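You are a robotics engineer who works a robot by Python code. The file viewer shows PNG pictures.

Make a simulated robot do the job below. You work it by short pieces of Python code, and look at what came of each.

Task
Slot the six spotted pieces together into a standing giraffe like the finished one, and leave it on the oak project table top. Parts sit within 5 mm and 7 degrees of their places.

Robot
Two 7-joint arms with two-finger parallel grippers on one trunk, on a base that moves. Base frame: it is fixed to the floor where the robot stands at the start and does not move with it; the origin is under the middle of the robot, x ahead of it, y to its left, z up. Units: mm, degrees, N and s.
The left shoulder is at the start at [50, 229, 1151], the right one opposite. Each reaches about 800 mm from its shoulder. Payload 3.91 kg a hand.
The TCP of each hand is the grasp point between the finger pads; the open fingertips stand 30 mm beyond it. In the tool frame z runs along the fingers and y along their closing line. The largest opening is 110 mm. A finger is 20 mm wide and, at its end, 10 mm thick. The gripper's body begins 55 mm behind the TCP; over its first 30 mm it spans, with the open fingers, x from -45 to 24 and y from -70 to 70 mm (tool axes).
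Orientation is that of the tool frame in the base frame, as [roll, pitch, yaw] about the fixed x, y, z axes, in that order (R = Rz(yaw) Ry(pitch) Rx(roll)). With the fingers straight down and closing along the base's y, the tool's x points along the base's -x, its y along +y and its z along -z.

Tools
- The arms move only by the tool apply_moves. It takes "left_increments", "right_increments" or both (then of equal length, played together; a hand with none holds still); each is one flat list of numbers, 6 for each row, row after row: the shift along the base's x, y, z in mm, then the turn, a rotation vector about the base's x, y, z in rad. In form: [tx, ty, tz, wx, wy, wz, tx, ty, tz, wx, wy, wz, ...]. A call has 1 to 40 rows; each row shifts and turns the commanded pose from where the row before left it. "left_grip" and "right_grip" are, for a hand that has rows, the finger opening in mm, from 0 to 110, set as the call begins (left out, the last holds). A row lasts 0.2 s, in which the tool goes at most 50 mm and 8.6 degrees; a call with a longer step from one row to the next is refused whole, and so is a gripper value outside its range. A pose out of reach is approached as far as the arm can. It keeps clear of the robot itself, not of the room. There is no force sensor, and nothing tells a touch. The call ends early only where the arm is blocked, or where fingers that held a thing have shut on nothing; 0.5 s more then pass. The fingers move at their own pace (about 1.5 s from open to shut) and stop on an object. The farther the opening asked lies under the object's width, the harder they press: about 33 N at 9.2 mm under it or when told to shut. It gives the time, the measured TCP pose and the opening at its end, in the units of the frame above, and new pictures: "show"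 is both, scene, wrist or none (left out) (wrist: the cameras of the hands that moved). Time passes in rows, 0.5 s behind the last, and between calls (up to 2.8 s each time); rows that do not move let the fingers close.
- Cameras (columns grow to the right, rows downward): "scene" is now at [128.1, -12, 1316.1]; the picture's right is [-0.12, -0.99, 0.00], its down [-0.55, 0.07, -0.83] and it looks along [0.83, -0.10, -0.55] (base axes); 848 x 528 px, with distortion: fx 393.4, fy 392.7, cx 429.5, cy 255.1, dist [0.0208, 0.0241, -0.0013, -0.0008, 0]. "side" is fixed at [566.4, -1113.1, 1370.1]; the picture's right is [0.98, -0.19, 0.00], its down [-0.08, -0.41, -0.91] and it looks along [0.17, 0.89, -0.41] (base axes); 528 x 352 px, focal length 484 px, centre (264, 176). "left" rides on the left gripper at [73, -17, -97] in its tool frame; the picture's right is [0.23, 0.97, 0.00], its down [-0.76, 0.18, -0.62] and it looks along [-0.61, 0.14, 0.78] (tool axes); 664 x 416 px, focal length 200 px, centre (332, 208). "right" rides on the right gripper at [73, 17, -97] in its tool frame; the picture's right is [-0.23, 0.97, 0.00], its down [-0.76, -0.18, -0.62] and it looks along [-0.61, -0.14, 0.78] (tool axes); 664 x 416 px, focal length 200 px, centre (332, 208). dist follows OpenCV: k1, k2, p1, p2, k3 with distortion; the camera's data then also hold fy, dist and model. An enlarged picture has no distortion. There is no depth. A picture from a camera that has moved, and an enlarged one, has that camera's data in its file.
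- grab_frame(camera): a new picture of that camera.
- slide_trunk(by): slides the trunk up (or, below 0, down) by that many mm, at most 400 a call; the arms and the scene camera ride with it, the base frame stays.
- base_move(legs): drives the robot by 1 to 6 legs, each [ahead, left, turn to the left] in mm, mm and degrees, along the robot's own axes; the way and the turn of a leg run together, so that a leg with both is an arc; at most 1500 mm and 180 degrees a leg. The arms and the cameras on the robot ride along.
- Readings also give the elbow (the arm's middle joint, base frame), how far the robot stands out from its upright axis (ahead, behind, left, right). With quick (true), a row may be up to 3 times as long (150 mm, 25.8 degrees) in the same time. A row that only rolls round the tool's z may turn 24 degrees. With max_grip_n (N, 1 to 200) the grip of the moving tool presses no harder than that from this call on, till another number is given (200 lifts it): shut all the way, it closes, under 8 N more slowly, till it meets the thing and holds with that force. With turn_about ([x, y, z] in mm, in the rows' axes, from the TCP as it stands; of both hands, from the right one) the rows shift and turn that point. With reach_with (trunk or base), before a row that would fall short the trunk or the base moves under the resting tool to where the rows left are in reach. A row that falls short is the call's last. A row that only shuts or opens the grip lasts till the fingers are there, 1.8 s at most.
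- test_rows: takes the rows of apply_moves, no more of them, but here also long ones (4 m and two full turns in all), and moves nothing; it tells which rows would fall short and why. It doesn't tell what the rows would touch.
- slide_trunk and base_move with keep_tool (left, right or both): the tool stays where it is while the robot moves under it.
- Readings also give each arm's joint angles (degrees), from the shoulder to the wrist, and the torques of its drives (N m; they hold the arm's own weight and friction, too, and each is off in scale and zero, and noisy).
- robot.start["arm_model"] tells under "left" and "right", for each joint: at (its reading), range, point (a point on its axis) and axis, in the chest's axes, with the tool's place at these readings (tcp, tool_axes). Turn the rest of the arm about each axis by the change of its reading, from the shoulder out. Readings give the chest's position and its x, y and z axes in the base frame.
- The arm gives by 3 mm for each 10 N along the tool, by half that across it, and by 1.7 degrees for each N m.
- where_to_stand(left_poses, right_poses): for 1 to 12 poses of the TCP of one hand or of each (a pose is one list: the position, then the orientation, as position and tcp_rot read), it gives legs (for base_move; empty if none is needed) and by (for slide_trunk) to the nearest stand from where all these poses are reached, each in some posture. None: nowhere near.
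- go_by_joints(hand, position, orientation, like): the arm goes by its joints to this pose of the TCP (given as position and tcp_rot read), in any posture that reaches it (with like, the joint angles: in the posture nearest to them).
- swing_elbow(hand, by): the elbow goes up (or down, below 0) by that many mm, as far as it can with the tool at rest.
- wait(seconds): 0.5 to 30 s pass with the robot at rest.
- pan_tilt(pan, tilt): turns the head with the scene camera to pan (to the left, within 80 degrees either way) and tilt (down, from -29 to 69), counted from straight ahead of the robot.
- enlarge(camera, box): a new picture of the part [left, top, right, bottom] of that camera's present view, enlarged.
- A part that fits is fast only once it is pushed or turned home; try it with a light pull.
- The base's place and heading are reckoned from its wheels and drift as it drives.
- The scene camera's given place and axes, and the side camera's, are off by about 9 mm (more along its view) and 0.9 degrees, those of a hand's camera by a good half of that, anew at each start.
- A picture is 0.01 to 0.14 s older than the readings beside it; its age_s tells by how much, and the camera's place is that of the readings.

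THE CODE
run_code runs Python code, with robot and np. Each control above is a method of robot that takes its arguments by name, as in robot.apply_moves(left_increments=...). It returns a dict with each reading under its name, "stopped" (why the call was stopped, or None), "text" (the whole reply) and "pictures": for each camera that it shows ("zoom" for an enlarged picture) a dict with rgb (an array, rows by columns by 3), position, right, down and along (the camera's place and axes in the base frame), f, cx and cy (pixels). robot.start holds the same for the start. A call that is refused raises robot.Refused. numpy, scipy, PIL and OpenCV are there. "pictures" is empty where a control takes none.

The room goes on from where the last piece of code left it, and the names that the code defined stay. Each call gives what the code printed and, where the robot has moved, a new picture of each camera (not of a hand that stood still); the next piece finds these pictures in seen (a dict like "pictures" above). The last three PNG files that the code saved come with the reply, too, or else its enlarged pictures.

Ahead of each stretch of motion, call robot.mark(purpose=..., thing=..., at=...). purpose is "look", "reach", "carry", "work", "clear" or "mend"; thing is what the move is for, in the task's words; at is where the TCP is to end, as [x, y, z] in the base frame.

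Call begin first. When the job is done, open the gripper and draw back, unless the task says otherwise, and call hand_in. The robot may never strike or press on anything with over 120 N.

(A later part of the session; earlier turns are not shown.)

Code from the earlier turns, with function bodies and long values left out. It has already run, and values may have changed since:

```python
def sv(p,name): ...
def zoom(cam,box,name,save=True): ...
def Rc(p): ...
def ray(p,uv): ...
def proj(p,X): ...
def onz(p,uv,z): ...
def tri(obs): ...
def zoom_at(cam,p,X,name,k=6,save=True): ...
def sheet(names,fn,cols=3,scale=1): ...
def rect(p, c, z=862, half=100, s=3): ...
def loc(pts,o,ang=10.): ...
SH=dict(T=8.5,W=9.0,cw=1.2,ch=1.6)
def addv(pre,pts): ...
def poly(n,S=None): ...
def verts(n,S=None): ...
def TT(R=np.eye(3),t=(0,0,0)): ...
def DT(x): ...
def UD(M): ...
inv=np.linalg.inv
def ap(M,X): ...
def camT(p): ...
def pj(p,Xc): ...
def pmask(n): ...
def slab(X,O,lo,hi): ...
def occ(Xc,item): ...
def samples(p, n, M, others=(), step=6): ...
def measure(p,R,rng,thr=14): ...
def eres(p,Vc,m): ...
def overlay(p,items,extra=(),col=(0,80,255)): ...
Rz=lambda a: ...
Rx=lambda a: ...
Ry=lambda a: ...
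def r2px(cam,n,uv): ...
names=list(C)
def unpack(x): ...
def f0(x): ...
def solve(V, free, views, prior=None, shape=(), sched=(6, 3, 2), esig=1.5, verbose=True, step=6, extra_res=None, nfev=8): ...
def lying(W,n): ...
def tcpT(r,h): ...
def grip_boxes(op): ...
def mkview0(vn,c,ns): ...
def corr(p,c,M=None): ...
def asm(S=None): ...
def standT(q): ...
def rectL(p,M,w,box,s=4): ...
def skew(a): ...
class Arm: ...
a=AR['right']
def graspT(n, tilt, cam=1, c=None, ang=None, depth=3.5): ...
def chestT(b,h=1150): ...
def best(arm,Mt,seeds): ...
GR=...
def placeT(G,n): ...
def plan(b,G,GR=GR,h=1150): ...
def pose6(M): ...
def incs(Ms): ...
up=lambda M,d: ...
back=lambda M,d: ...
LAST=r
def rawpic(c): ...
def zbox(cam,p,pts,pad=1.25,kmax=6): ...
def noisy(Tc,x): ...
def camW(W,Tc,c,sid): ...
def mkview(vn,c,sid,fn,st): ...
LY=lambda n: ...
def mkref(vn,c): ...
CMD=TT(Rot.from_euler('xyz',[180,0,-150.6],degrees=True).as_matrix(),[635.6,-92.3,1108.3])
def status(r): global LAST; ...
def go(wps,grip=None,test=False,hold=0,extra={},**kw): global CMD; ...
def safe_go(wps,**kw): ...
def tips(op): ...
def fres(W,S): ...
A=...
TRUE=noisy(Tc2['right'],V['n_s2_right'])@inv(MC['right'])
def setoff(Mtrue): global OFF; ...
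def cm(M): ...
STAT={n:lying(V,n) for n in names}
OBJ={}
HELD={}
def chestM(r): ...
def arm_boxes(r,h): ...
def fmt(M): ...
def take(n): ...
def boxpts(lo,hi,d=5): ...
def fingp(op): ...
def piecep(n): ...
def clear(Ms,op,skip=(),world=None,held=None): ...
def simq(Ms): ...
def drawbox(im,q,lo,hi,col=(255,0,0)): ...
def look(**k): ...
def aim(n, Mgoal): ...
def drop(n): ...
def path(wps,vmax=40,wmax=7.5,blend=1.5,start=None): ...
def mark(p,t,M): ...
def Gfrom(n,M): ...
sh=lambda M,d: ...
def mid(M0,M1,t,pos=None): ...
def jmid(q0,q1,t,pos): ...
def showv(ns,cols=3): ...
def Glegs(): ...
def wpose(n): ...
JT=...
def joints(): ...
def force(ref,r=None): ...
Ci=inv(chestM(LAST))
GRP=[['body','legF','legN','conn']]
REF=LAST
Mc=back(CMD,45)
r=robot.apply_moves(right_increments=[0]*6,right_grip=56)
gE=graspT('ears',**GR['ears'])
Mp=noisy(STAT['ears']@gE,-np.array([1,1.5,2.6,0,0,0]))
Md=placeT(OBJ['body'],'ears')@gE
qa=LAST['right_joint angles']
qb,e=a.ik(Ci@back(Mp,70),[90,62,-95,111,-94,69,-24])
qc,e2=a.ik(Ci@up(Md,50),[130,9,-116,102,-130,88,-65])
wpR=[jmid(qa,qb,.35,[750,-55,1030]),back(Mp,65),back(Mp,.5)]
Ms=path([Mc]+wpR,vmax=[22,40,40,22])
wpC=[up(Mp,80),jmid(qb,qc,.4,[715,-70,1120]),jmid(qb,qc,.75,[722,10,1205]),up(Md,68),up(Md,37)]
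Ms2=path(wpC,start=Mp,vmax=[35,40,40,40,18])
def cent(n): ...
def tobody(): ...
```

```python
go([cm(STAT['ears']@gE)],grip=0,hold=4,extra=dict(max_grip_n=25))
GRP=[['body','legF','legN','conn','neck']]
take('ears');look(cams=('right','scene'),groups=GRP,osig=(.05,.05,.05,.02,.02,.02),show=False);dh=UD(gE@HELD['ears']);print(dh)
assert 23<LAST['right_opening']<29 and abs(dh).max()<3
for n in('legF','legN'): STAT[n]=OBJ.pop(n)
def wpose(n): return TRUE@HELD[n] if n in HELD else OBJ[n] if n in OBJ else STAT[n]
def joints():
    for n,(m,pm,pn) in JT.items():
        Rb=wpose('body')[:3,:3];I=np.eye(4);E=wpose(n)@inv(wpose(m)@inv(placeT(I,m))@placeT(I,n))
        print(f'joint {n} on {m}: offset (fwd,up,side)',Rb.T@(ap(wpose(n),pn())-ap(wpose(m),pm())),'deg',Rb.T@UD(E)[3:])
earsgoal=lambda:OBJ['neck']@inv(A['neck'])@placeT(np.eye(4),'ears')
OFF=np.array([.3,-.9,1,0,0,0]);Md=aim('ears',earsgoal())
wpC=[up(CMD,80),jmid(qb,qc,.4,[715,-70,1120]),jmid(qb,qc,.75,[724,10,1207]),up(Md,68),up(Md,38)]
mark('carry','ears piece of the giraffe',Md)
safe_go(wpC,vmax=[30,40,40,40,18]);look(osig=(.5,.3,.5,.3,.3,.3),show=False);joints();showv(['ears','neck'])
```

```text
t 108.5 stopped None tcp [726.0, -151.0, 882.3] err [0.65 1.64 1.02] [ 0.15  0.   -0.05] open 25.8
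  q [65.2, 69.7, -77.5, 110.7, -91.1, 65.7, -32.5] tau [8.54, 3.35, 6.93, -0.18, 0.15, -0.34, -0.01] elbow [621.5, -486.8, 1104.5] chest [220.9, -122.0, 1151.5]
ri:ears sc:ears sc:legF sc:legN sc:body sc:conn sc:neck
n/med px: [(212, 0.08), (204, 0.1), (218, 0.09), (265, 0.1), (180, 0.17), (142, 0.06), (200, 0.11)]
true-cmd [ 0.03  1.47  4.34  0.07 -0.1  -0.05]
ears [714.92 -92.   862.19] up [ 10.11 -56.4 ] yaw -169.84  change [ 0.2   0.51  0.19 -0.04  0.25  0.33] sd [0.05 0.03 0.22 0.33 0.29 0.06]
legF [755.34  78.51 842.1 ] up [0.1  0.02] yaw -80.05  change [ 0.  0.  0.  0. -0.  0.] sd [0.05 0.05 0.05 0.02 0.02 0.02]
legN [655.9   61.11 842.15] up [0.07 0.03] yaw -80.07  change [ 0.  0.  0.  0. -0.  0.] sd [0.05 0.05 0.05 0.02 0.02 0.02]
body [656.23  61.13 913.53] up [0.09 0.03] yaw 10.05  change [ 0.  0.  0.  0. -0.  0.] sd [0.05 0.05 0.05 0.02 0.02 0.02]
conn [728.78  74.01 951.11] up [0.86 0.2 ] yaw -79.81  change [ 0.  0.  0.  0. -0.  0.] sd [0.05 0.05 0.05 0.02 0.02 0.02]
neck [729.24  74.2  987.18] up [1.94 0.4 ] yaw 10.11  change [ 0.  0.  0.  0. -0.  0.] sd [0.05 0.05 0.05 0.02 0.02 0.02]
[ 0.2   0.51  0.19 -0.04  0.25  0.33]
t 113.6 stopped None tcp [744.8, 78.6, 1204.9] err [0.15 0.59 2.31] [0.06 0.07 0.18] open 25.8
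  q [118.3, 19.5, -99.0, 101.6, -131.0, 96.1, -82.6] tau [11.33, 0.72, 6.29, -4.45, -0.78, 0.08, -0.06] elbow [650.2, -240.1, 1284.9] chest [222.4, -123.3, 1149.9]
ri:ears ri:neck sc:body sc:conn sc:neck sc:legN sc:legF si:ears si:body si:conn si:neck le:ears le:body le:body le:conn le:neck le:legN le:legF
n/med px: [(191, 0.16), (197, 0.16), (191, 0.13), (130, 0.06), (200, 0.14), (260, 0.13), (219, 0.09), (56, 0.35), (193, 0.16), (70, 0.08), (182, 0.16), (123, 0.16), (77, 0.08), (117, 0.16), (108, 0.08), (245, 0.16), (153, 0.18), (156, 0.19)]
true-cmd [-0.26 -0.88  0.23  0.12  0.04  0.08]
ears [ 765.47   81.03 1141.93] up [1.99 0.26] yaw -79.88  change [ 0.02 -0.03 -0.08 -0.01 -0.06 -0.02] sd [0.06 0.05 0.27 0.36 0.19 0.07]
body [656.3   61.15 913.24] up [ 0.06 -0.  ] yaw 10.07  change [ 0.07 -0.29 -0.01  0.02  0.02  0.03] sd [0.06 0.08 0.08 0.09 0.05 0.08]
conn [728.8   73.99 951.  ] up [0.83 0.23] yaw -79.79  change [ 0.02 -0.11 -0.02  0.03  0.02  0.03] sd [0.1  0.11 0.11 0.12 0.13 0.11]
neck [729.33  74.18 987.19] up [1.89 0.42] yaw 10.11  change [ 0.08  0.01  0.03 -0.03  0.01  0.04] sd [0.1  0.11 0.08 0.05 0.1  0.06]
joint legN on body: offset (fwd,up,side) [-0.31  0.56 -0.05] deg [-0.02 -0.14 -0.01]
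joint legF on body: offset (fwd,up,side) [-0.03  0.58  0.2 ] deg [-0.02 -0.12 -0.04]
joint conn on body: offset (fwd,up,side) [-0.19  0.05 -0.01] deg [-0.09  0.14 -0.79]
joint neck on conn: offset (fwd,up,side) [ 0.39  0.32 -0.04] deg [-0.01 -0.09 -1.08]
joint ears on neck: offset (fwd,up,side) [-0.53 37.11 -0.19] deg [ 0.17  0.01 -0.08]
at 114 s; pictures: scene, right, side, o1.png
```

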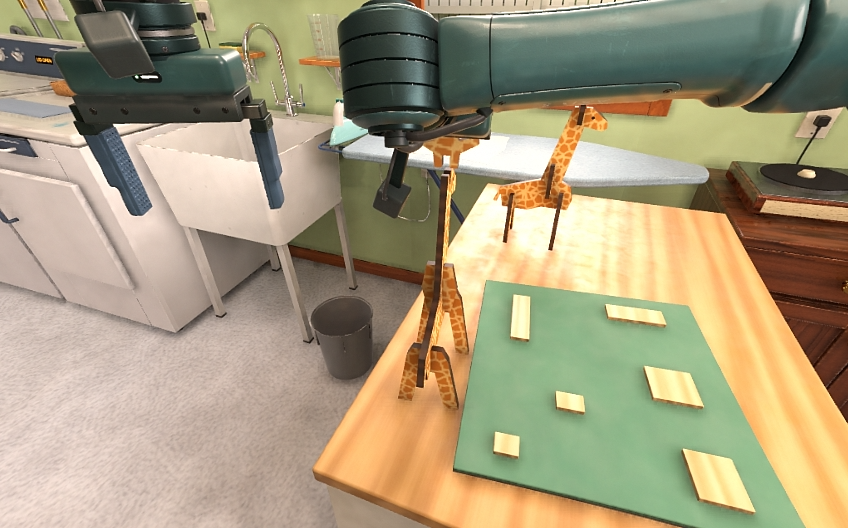

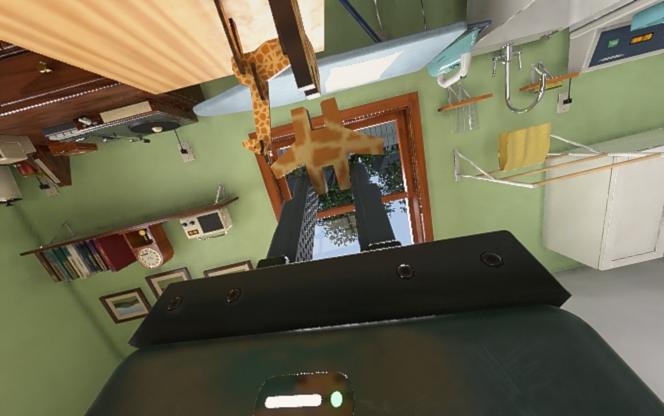

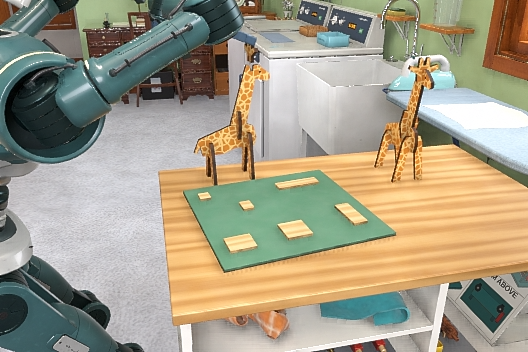

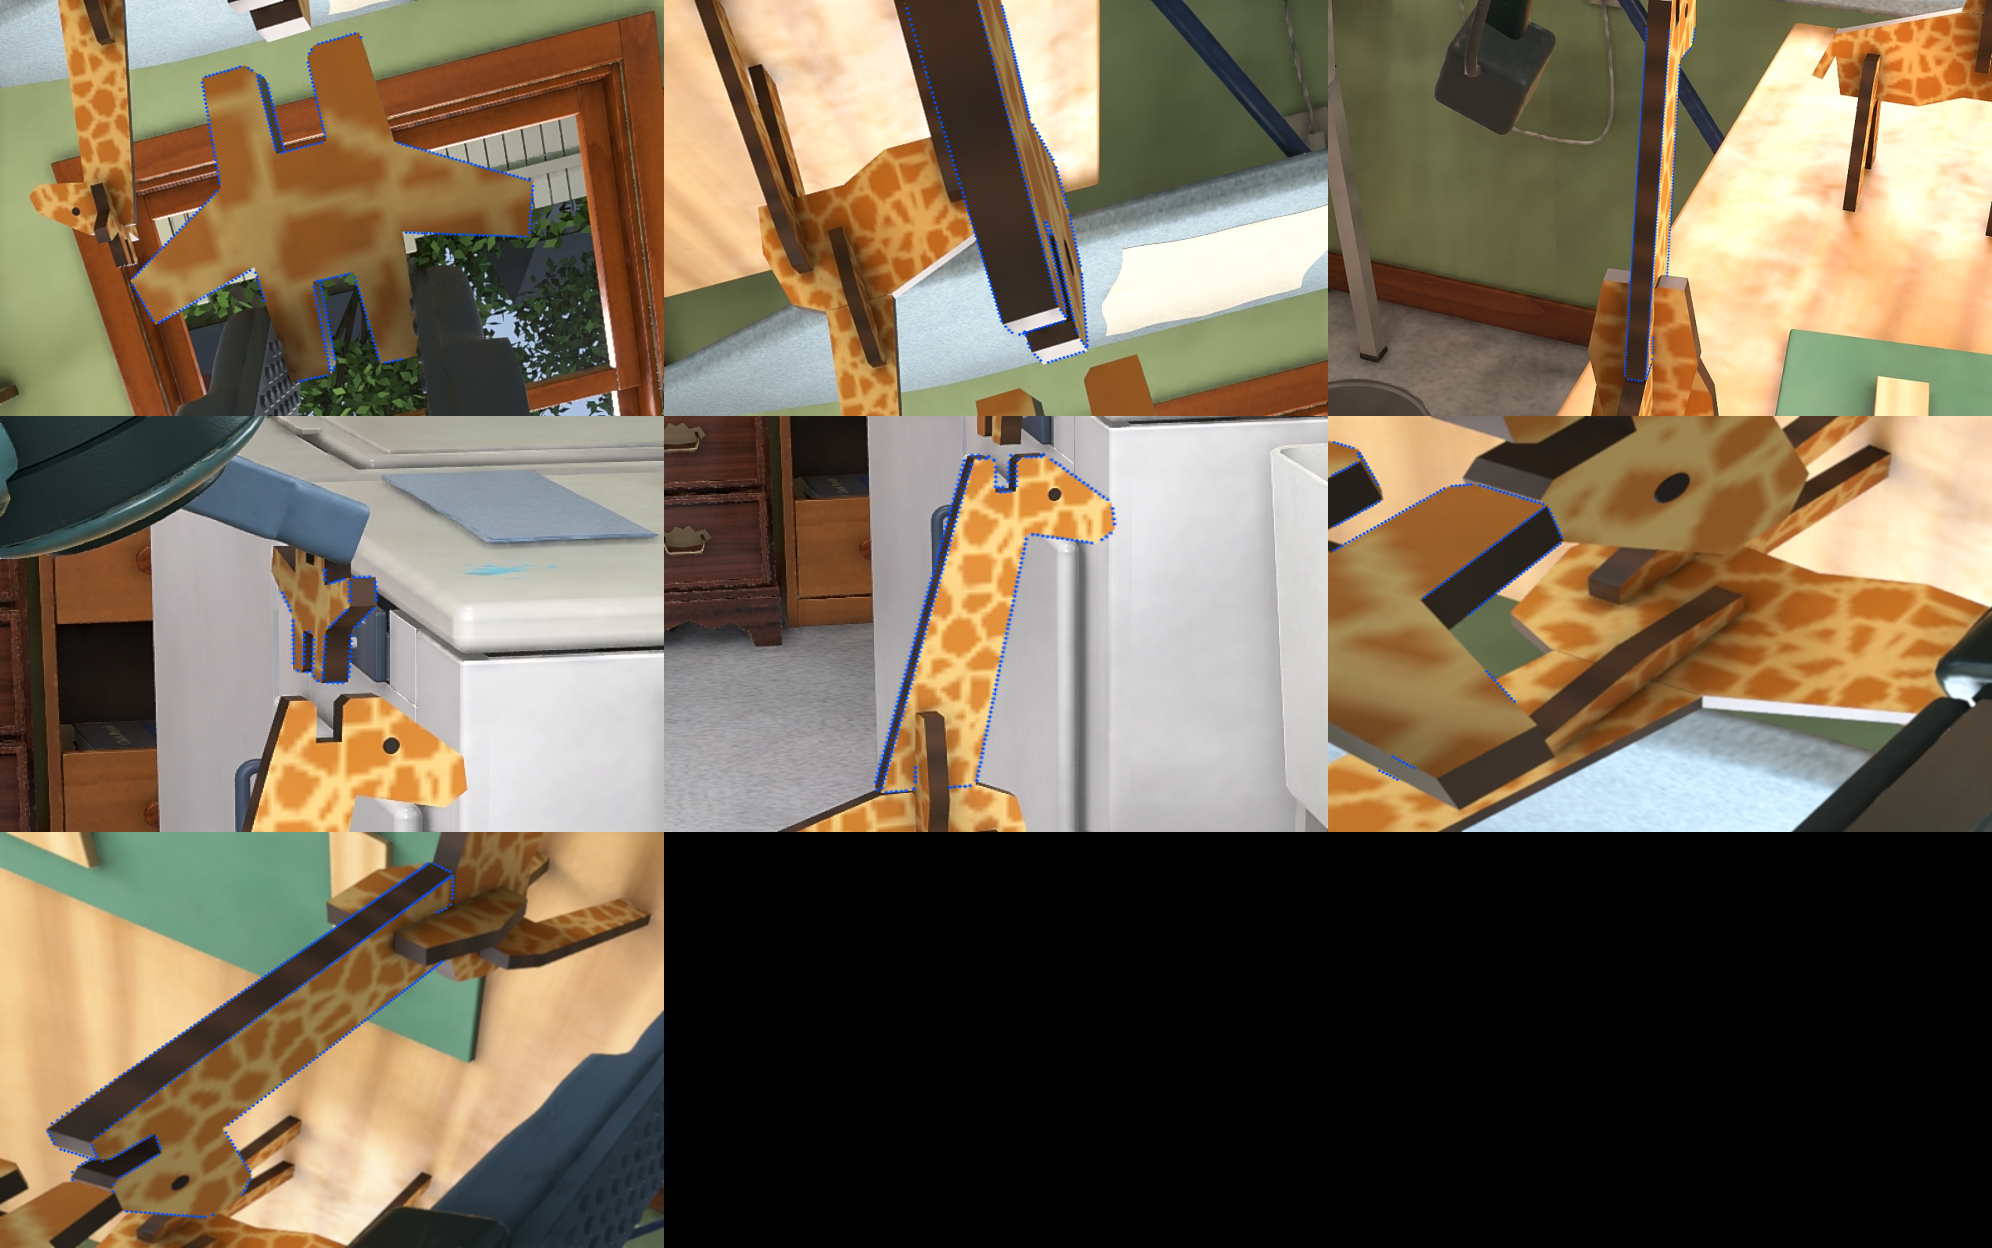

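```python
REF=LAST;Eg=earsgoal();alongv=lambda M,d:M@TT(np.eye(3),[0,d,0])
En=placeT(OBJ['body'],'ears');mark('work','ears piece of the giraffe',aim('ears',En))
go([aim('ears',alongv(Eg,32)),aim('ears',alongv(Eg,7))],vmax=[2.5,4],blend=.7);force(REF)
look(osig=(.5,.3,.5,.7,.7,.7),show=False);joints();showv(['ears','neck'])
```

```text
t 116.0 stopped None tcp [745.5, 81.4, 1173.5] err [0.22 3.3  1.1 ] [-0.25 -0.    0.18] open 25.8
  q [115.8, 19.3, -101.4, 103.3, -133.6, 95.8, -79.7] tau [11.78, 1.12, 6.46, -3.75, -0.81, 0.2, -0.07] elbow [656.1, -238.9, 1275.3] chest [222.4, -123.3, 1149.9]
force on hand [ 1.79  1.42 -0.68]
ri:ears ri:neck ri:neck sc:body sc:conn sc:neck sc:legN sc:legF si:ears si:body si:conn si:neck le:body le:body le:conn le:neck le:legN le:legF
n/med px: [(127, 0.25), (138, 0.19), (212, 0.07), (194, 0.13), (128, 0.07), (181, 0.23), (258, 0.14), (220, 0.09), (42, 0.22), (195, 0.14), (70, 0.1), (167, 0.12), (78, 0.09), (134, 0.18), (89, 0.09), (169, 0.13), (160, 0.17), (150, 0.23)]
true-cmd [ 0.47 -0.12  0.72 -0.24 -0.2   0.08]
ears [ 766.81   81.26 1112.33] up [1.94 0.89] yaw -79.71  change [-0.01 -0.03  0.4  -0.31  0.17  0.05] sd [0.1  0.05 0.32 0.55 0.39 0.12]
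body [656.3   61.13 913.22] up [0.04 0.01] yaw 10.07  change [ 0.   -0.02  0.02 -0.01  0.    0.02] sd [0.06 0.08 0.08 0.09 0.05 0.08]
conn [728.76  73.97 951.  ] up [1.   0.31] yaw -79.87  change [ 0.02  0.    0.04 -0.19 -0.08  0.05] sd [0.11 0.12 0.13 0.13 0.18 0.12]
neck [729.37  74.25 987.04] up [2.   0.51] yaw 10.10  change [ 0.06 -0.14 -0.06 -0.07 -0.01 -0.13] sd [0.11 0.14 0.08 0.06 0.11 0.08]
joint legN on body: offset (fwd,up,side) [-0.3   0.58 -0.07] deg [-0.01 -0.14 -0.03]
joint legF on body: offset (fwd,up,side) [-0.01  0.56  0.19] deg [-0.   -0.12 -0.06]
joint conn on body: offset (fwd,up,side) [-0.15  0.05 -0.01] deg [-0.12  0.06 -1.  ]
joint neck on conn: offset (fwd,up,side) [ 0.35  0.17 -0.1 ] deg [-0.03 -0.02 -1.02]
joint ears on neck: offset (fwd,up,side) [ 0.53  7.73 -0.12] deg [-0.38  0.18 -0.  ]
at 116 s; pictures: scene, right, side, o1.png
```

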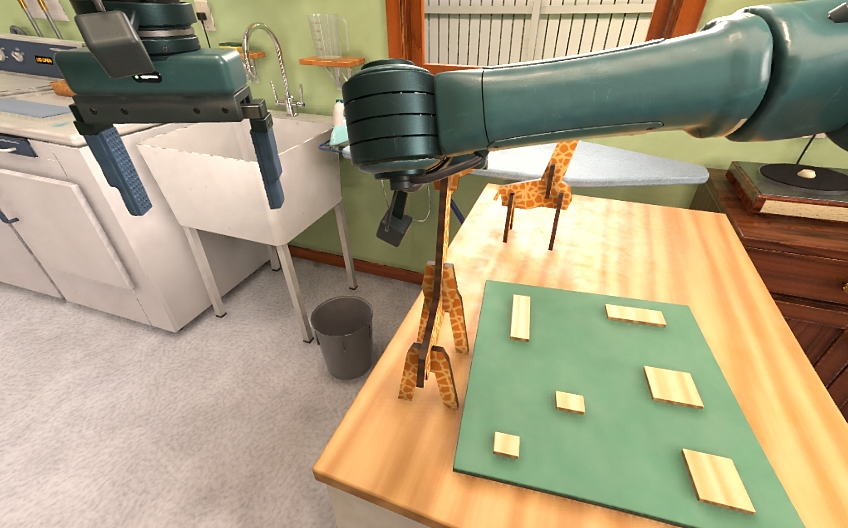

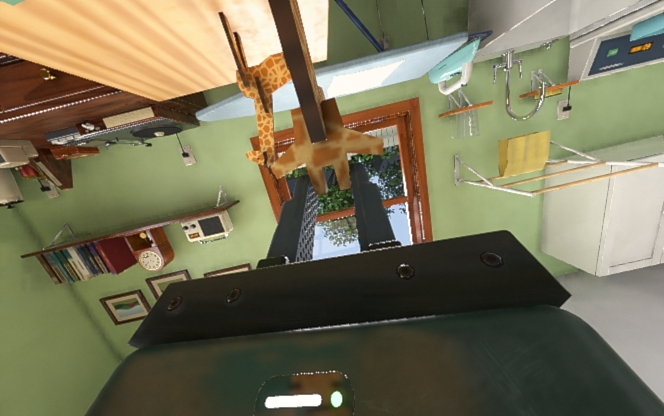

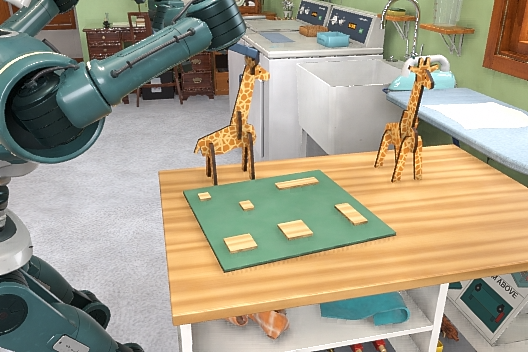

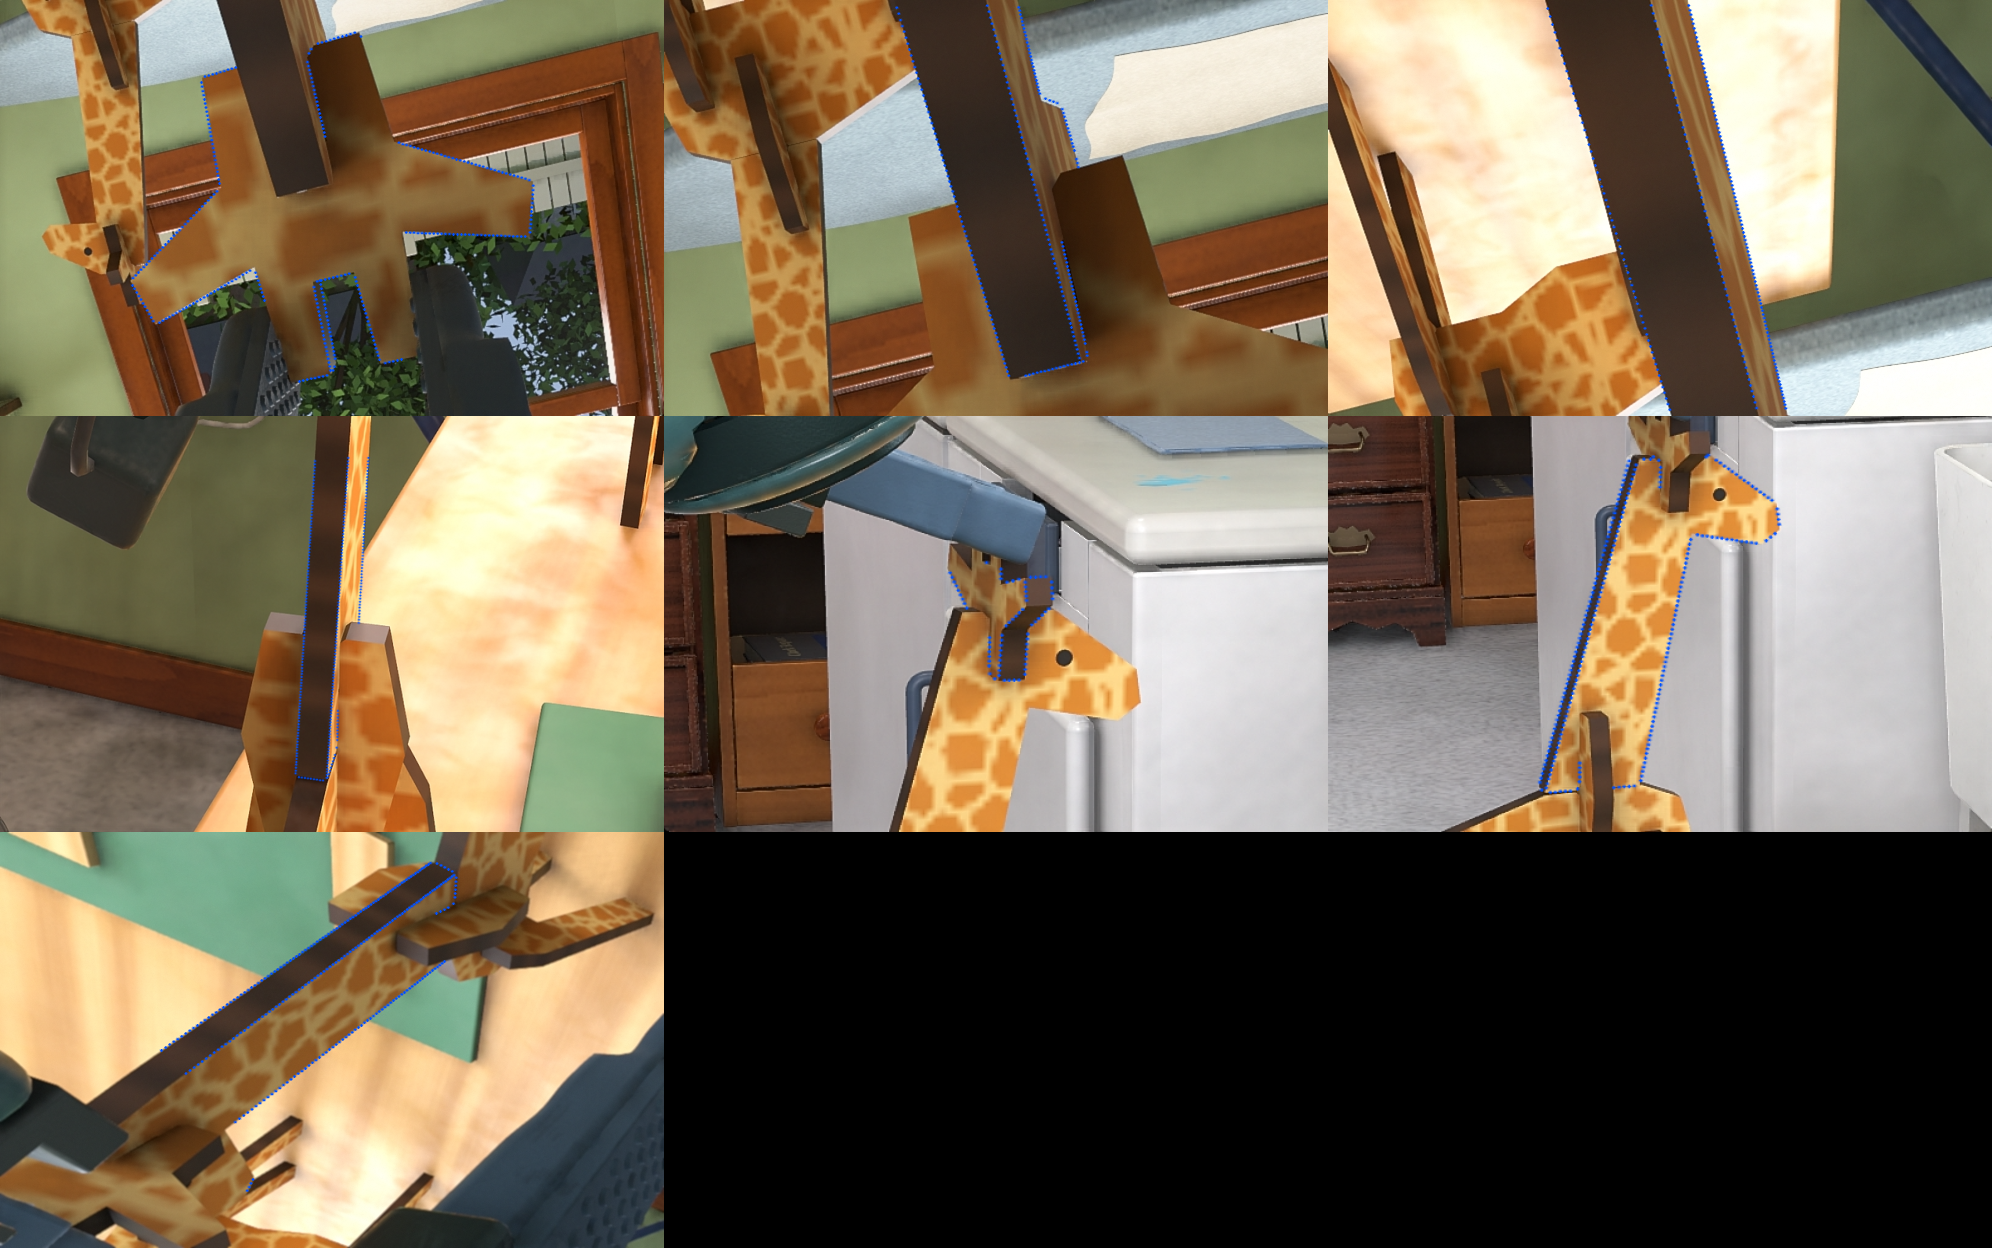

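```python
def earspose(dv,tilt,du=0):
    j=np.array([SH['b_s3']+SH['n_s2'],A['ears'][1,3]+21,0])
    return OBJ['body']@TT(np.eye(3),j+[du,dv,0])@TT(Rz(tilt))@TT(np.eye(3),-j)@placeT(np.eye(4),'ears')
go([aim('ears',earspose(1.5,0,.3)),aim('ears',earspose(0,2.0,.3))],vmax=2.5,wmax=.8,blend=.6);force(REF)
OBJ['neck']=up(OBJ['body']@A['neck'],-.3)
look(osig=(.7,.5,.7,1,1,1),show=False);joints();showv(['ears','neck'])
def tobody():
    for n in A:
        M=inv(wpose('body'))@wpose(n);N=placeT(np.eye(4),n);c=cent(n)[0];print(n,'origin',M[:3,3]-N[:3,3],'centre',ap(M,c)-ap(N,c),'deg',UD(M@inv(N))[3:])
tobody()
```

```text
t 117.9 stopped None tcp [739.3, 77.5, 1166.1] err [1.82 1.77 2.11] [-0.33  0.1   0.1 ] open 25.8
  q [115.4, 18.8, -103.5, 106.5, -137.8, 98.0, -75.4] tau [11.97, 0.72, 6.39, -3.58, -0.64, 0.32, -0.11] elbow [654.9, -234.1, 1274.5] chest [222.3, -123.2, 1149.9]
force on hand [ 2.96  2.22 -0.62]
ri:ears ri:neck ri:neck sc:body sc:conn sc:neck sc:legN sc:legF si:ears si:body si:conn si:neck le:ears le:body le:body le:conn le:neck le:legN le:legF
n/med px: [(143, 0.2), (188, 0.11), (235, 0.08), (202, 0.14), (118, 0.05), (77, 0.27), (264, 0.14), (217, 0.11), (39, 0.18), (189, 0.11), (70, 0.09), (159, 0.12), (14, 0.06), (88, 0.11), (127, 0.16), (116, 0.08), (142, 0.11), (144, 0.14), (147, 0.2)]
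true-cmd [ 0.68 -0.64  1.19 -0.22 -0.24  0.06]
ears [ 763.47   79.64 1106.06] up [-1.95 -0.42] yaw -80.21  change [-0.02  0.01 -0.16 -0.01 -0.26 -0.06] sd [0.08 0.05 0.33 0.53 0.26 0.09]
body [656.35  61.19 913.18] up [ 0.07 -0.12] yaw 10.09  change [ 0.05 -0.04 -0.05  0.14  0.02 -0.  ] sd [0.06 0.08 0.08 0.09 0.05 0.08]
conn [729.09  74.04 950.81] up [ 0.17 -0.12] yaw -79.94  change [-0.01 -0.19 -0.34  0.9  -0.07 -0.28] sd [0.11 0.12 0.12 0.13 0.14 0.12]
neck [729.52  74.09 986.35] up [ 0.05 -0.05] yaw 9.83  change [ 0.31 -0.14  0.04  0.06 -0.24 -0.  ] sd [0.1  0.13 0.08 0.07 0.16 0.08]
joint legN on body: offset (fwd,up,side) [-0.36  0.62 -0.07] deg [-0.15 -0.16 -0.03]
joint legF on body: offset (fwd,up,side) [-0.07  0.6   0.2 ] deg [-0.14 -0.14 -0.06]
joint conn on body: offset (fwd,up,side) [-0.15 -0.1   0.01] deg [ 0.02 -0.03 -0.1 ]
joint neck on conn: offset (fwd,up,side) [ 0.31 -0.33 -0.1 ] deg [-0.1  -0.23  0.1 ]
joint ears on neck: offset (fwd,up,side) [0.49 0.9  0.23] deg [ 0.02 -0.04  2.04]
body origin [ 0.  0. -0.] centre [ 0.  0. -0.] deg [ 0.  0. -0.]
legN origin [-0.4   0.6   0.16] centre [-0.37  0.6   0.02] deg [-0.15 -0.16 -0.03]
legF origin [-0.13  0.58  0.45] centre [-0.07  0.58  0.3 ] deg [-0.14 -0.14 -0.06]
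conn origin [-0.15 -0.08  0.  ] centre [-0.08 -0.08  0.01] deg [ 0.02 -0.03 -0.1 ]
neck origin [ 0.25 -0.4  -0.06] centre [ 0.25 -0.4  -0.06] deg [-0.08 -0.26 -0.  ]
ears origin [1.29 0.56 0.15] centre [0.31 0.54 0.12] deg [-0.06 -0.3   2.04]
at 118 s; pictures: scene, right, side, o1.png
```

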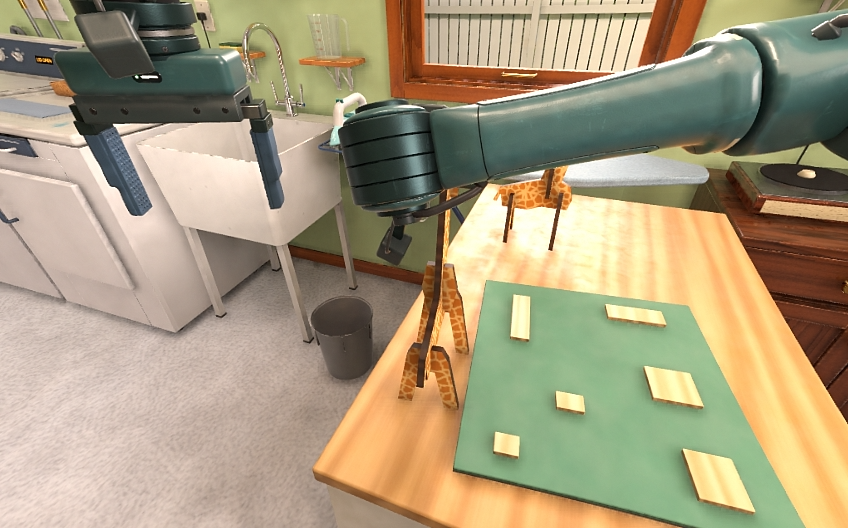

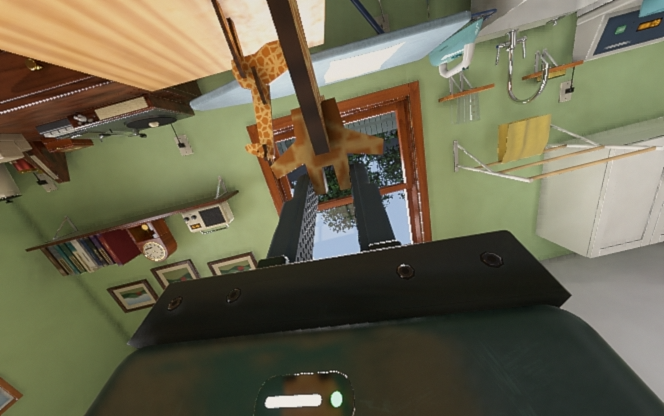

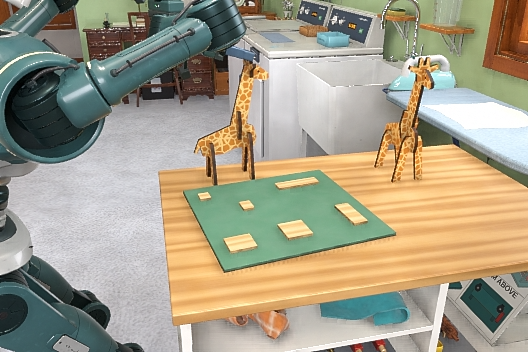

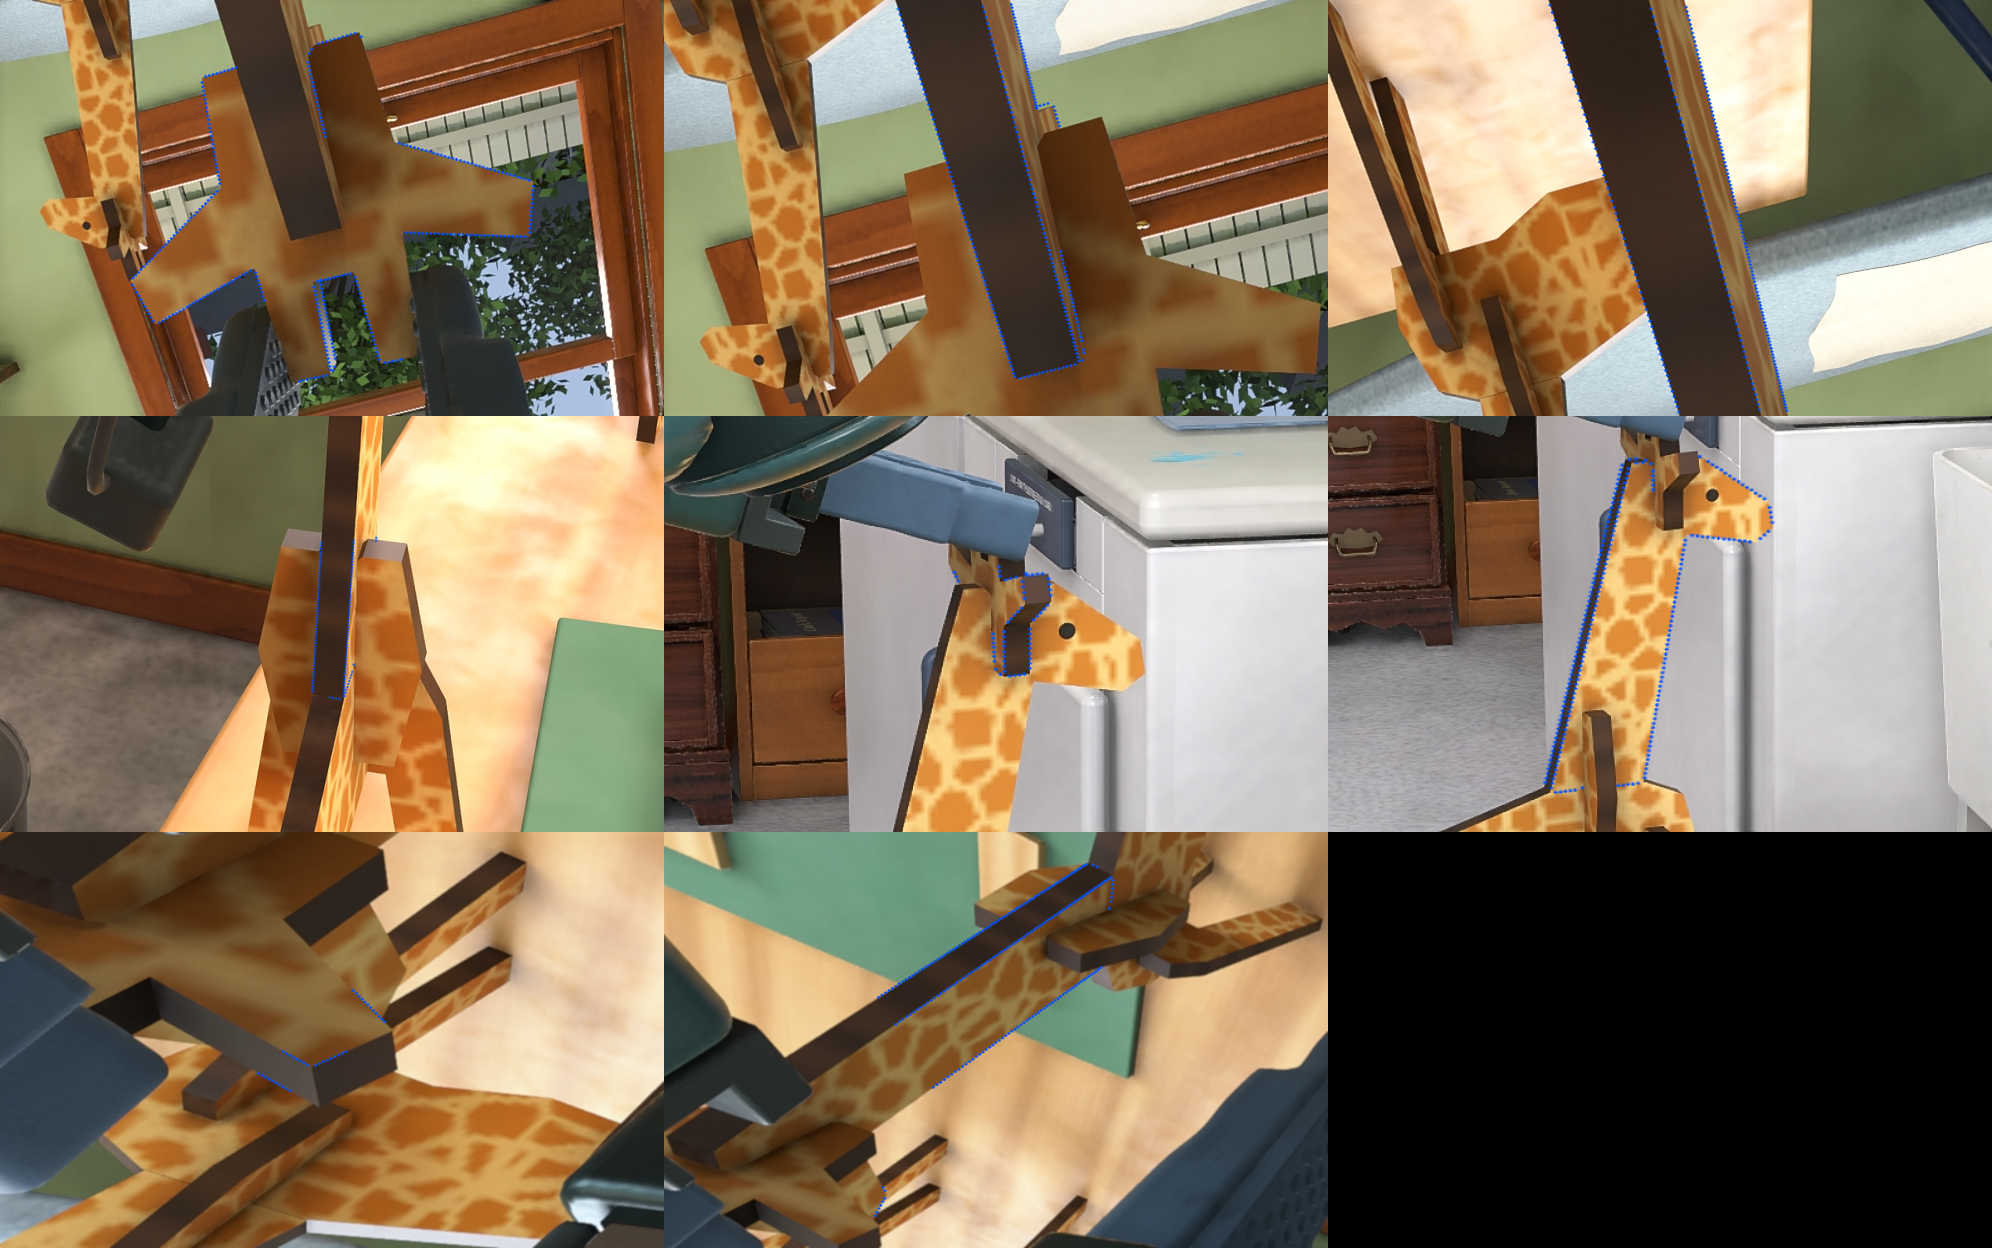

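```python
go([aim('ears',earspose(-.3,3.3,.4))],vmax=2.5,wmax=.6,blend=.5);force(REF)
for n in('legF','legN'): OBJ[n]=STAT.pop(n)
look(osig=(.7,.5,.7,1,1,1),show=False);joints();tobody();showv(['ears','neck'])
```

```text
t 118.8 stopped None tcp [738.2, 77.1, 1164.6] err [1.68 1.58 2.01] [-0.09  0.1  -0.05] open 25.8
  q [115.3, 18.6, -104.0, 106.9, -139.1, 98.4, -74.5] tau [10.23, 0.7, 5.52, -3.21, -0.42, 0.15, -0.07] elbow [654.3, -233.8, 1272.2] chest [222.2, -123.3, 1149.9]
force on hand [2.16 1.62 2.06]
ri:ears ri:neck ri:neck sc:body sc:conn sc:neck sc:legF sc:legN si:ears si:body si:conn si:neck si:legF si:legN le:ears le:body le:body le:conn le:neck le:legF le:legN
n/med px: [(143, 0.15), (192, 0.1), (219, 0.07), (193, 0.15), (106, 0.04), (54, 0.33), (215, 0.1), (259, 0.08), (37, 0.2), (191, 0.11), (70, 0.09), (158, 0.14), (181, 0.11), (162, 0.12), (15, 0.07), (90, 0.09), (127, 0.15), (113, 0.12), (125, 0.11), (145, 0.2), (149, 0.13)]
true-cmd [ 0.58  0.04  1.96 -0.06 -0.21 -0.17]
ears [ 763.16   80.57 1105.96] up [-2.5  -0.83] yaw -80.16  change [-0.07 -0.02  0.48 -0.64 -0.03 -0.09] sd [0.08 0.05 0.32 0.51 0.29 0.09]
body [656.19  61.05 913.14] up [0.01 0.05] yaw 10.07  change [-0.18 -0.05  0.11 -0.19 -0.02  0.03] sd [0.09 0.11 0.23 0.09 0.06 0.08]
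conn [728.91  73.97 950.73] up [0.08 0.19] yaw -79.95  change [ 0.04 -0.08  0.19  0.03 -0.01  0.32] sd [0.24 0.15 0.14 0.13 0.15 0.13]
neck [729.27  74.27 986.24] up [-0.04  0.11] yaw 10.17  change [-0.22 -0.11 -0.22 -0.17  0.34  0.06] sd [0.13 0.14 0.23 0.08 0.17 0.09]
legF [755.54  78.47 841.92] up [-0.06 -0.  ] yaw -79.99  change [ 0.07 -0.18 -0.19  0.16  0.06  0.  ] sd [0.25 0.2  0.12 0.08 0.1  0.06]
legN [656.09  61.03 841.81] up [-0.07  0.02] yaw -80.05  change [ 0.11 -0.34 -0.18  0.14  0.02  0.02] sd [0.24 0.15 0.1  0.06 0.08 0.05]
joint legN on body: offset (fwd,up,side) [-0.21  0.32 -0.04] deg [ 0.02 -0.12  0.08]
joint legF on body: offset (fwd,up,side) [0.03 0.41 0.24] deg [ 0.04 -0.06  0.08]
joint conn on body: offset (fwd,up,side) [-0.14 -0.17 -0.  ] deg [-0.12 -0.02 -0.1 ]
joint neck on conn: offset (fwd,up,side) [ 0.29 -0.36 -0.11] deg [0.06 0.12 0.13]
joint ears on neck: offset (fwd,up,side) [0.55 0.87 0.15] deg [ 0.5  -0.34  2.59]
body origin [-0. -0.  0.] centre [-0. -0.  0.] deg [-0. -0.  0.]
legN origin [-0.08  0.3  -0.06] centre [-0.16  0.3  -0.05] deg [ 0.02 -0.12  0.08]
legF origin [0.21 0.39 0.16] centre [0.12 0.39 0.21] deg [ 0.04 -0.06  0.08]
conn origin [-0.13 -0.16  0.03] centre [-0.07 -0.16 -0.04] deg [-0.12 -0.02 -0.1 ]
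neck origin [ 0.26 -0.5  -0.17] centre [ 0.21 -0.49 -0.3 ] deg [-0.06  0.1   0.03]
ears origin [ 1.43  0.45 -0.33] centre [ 0.17  0.42 -0.13] deg [ 0.44 -0.24  2.62]
at 119 s; pictures: scene, side, o1.png
```

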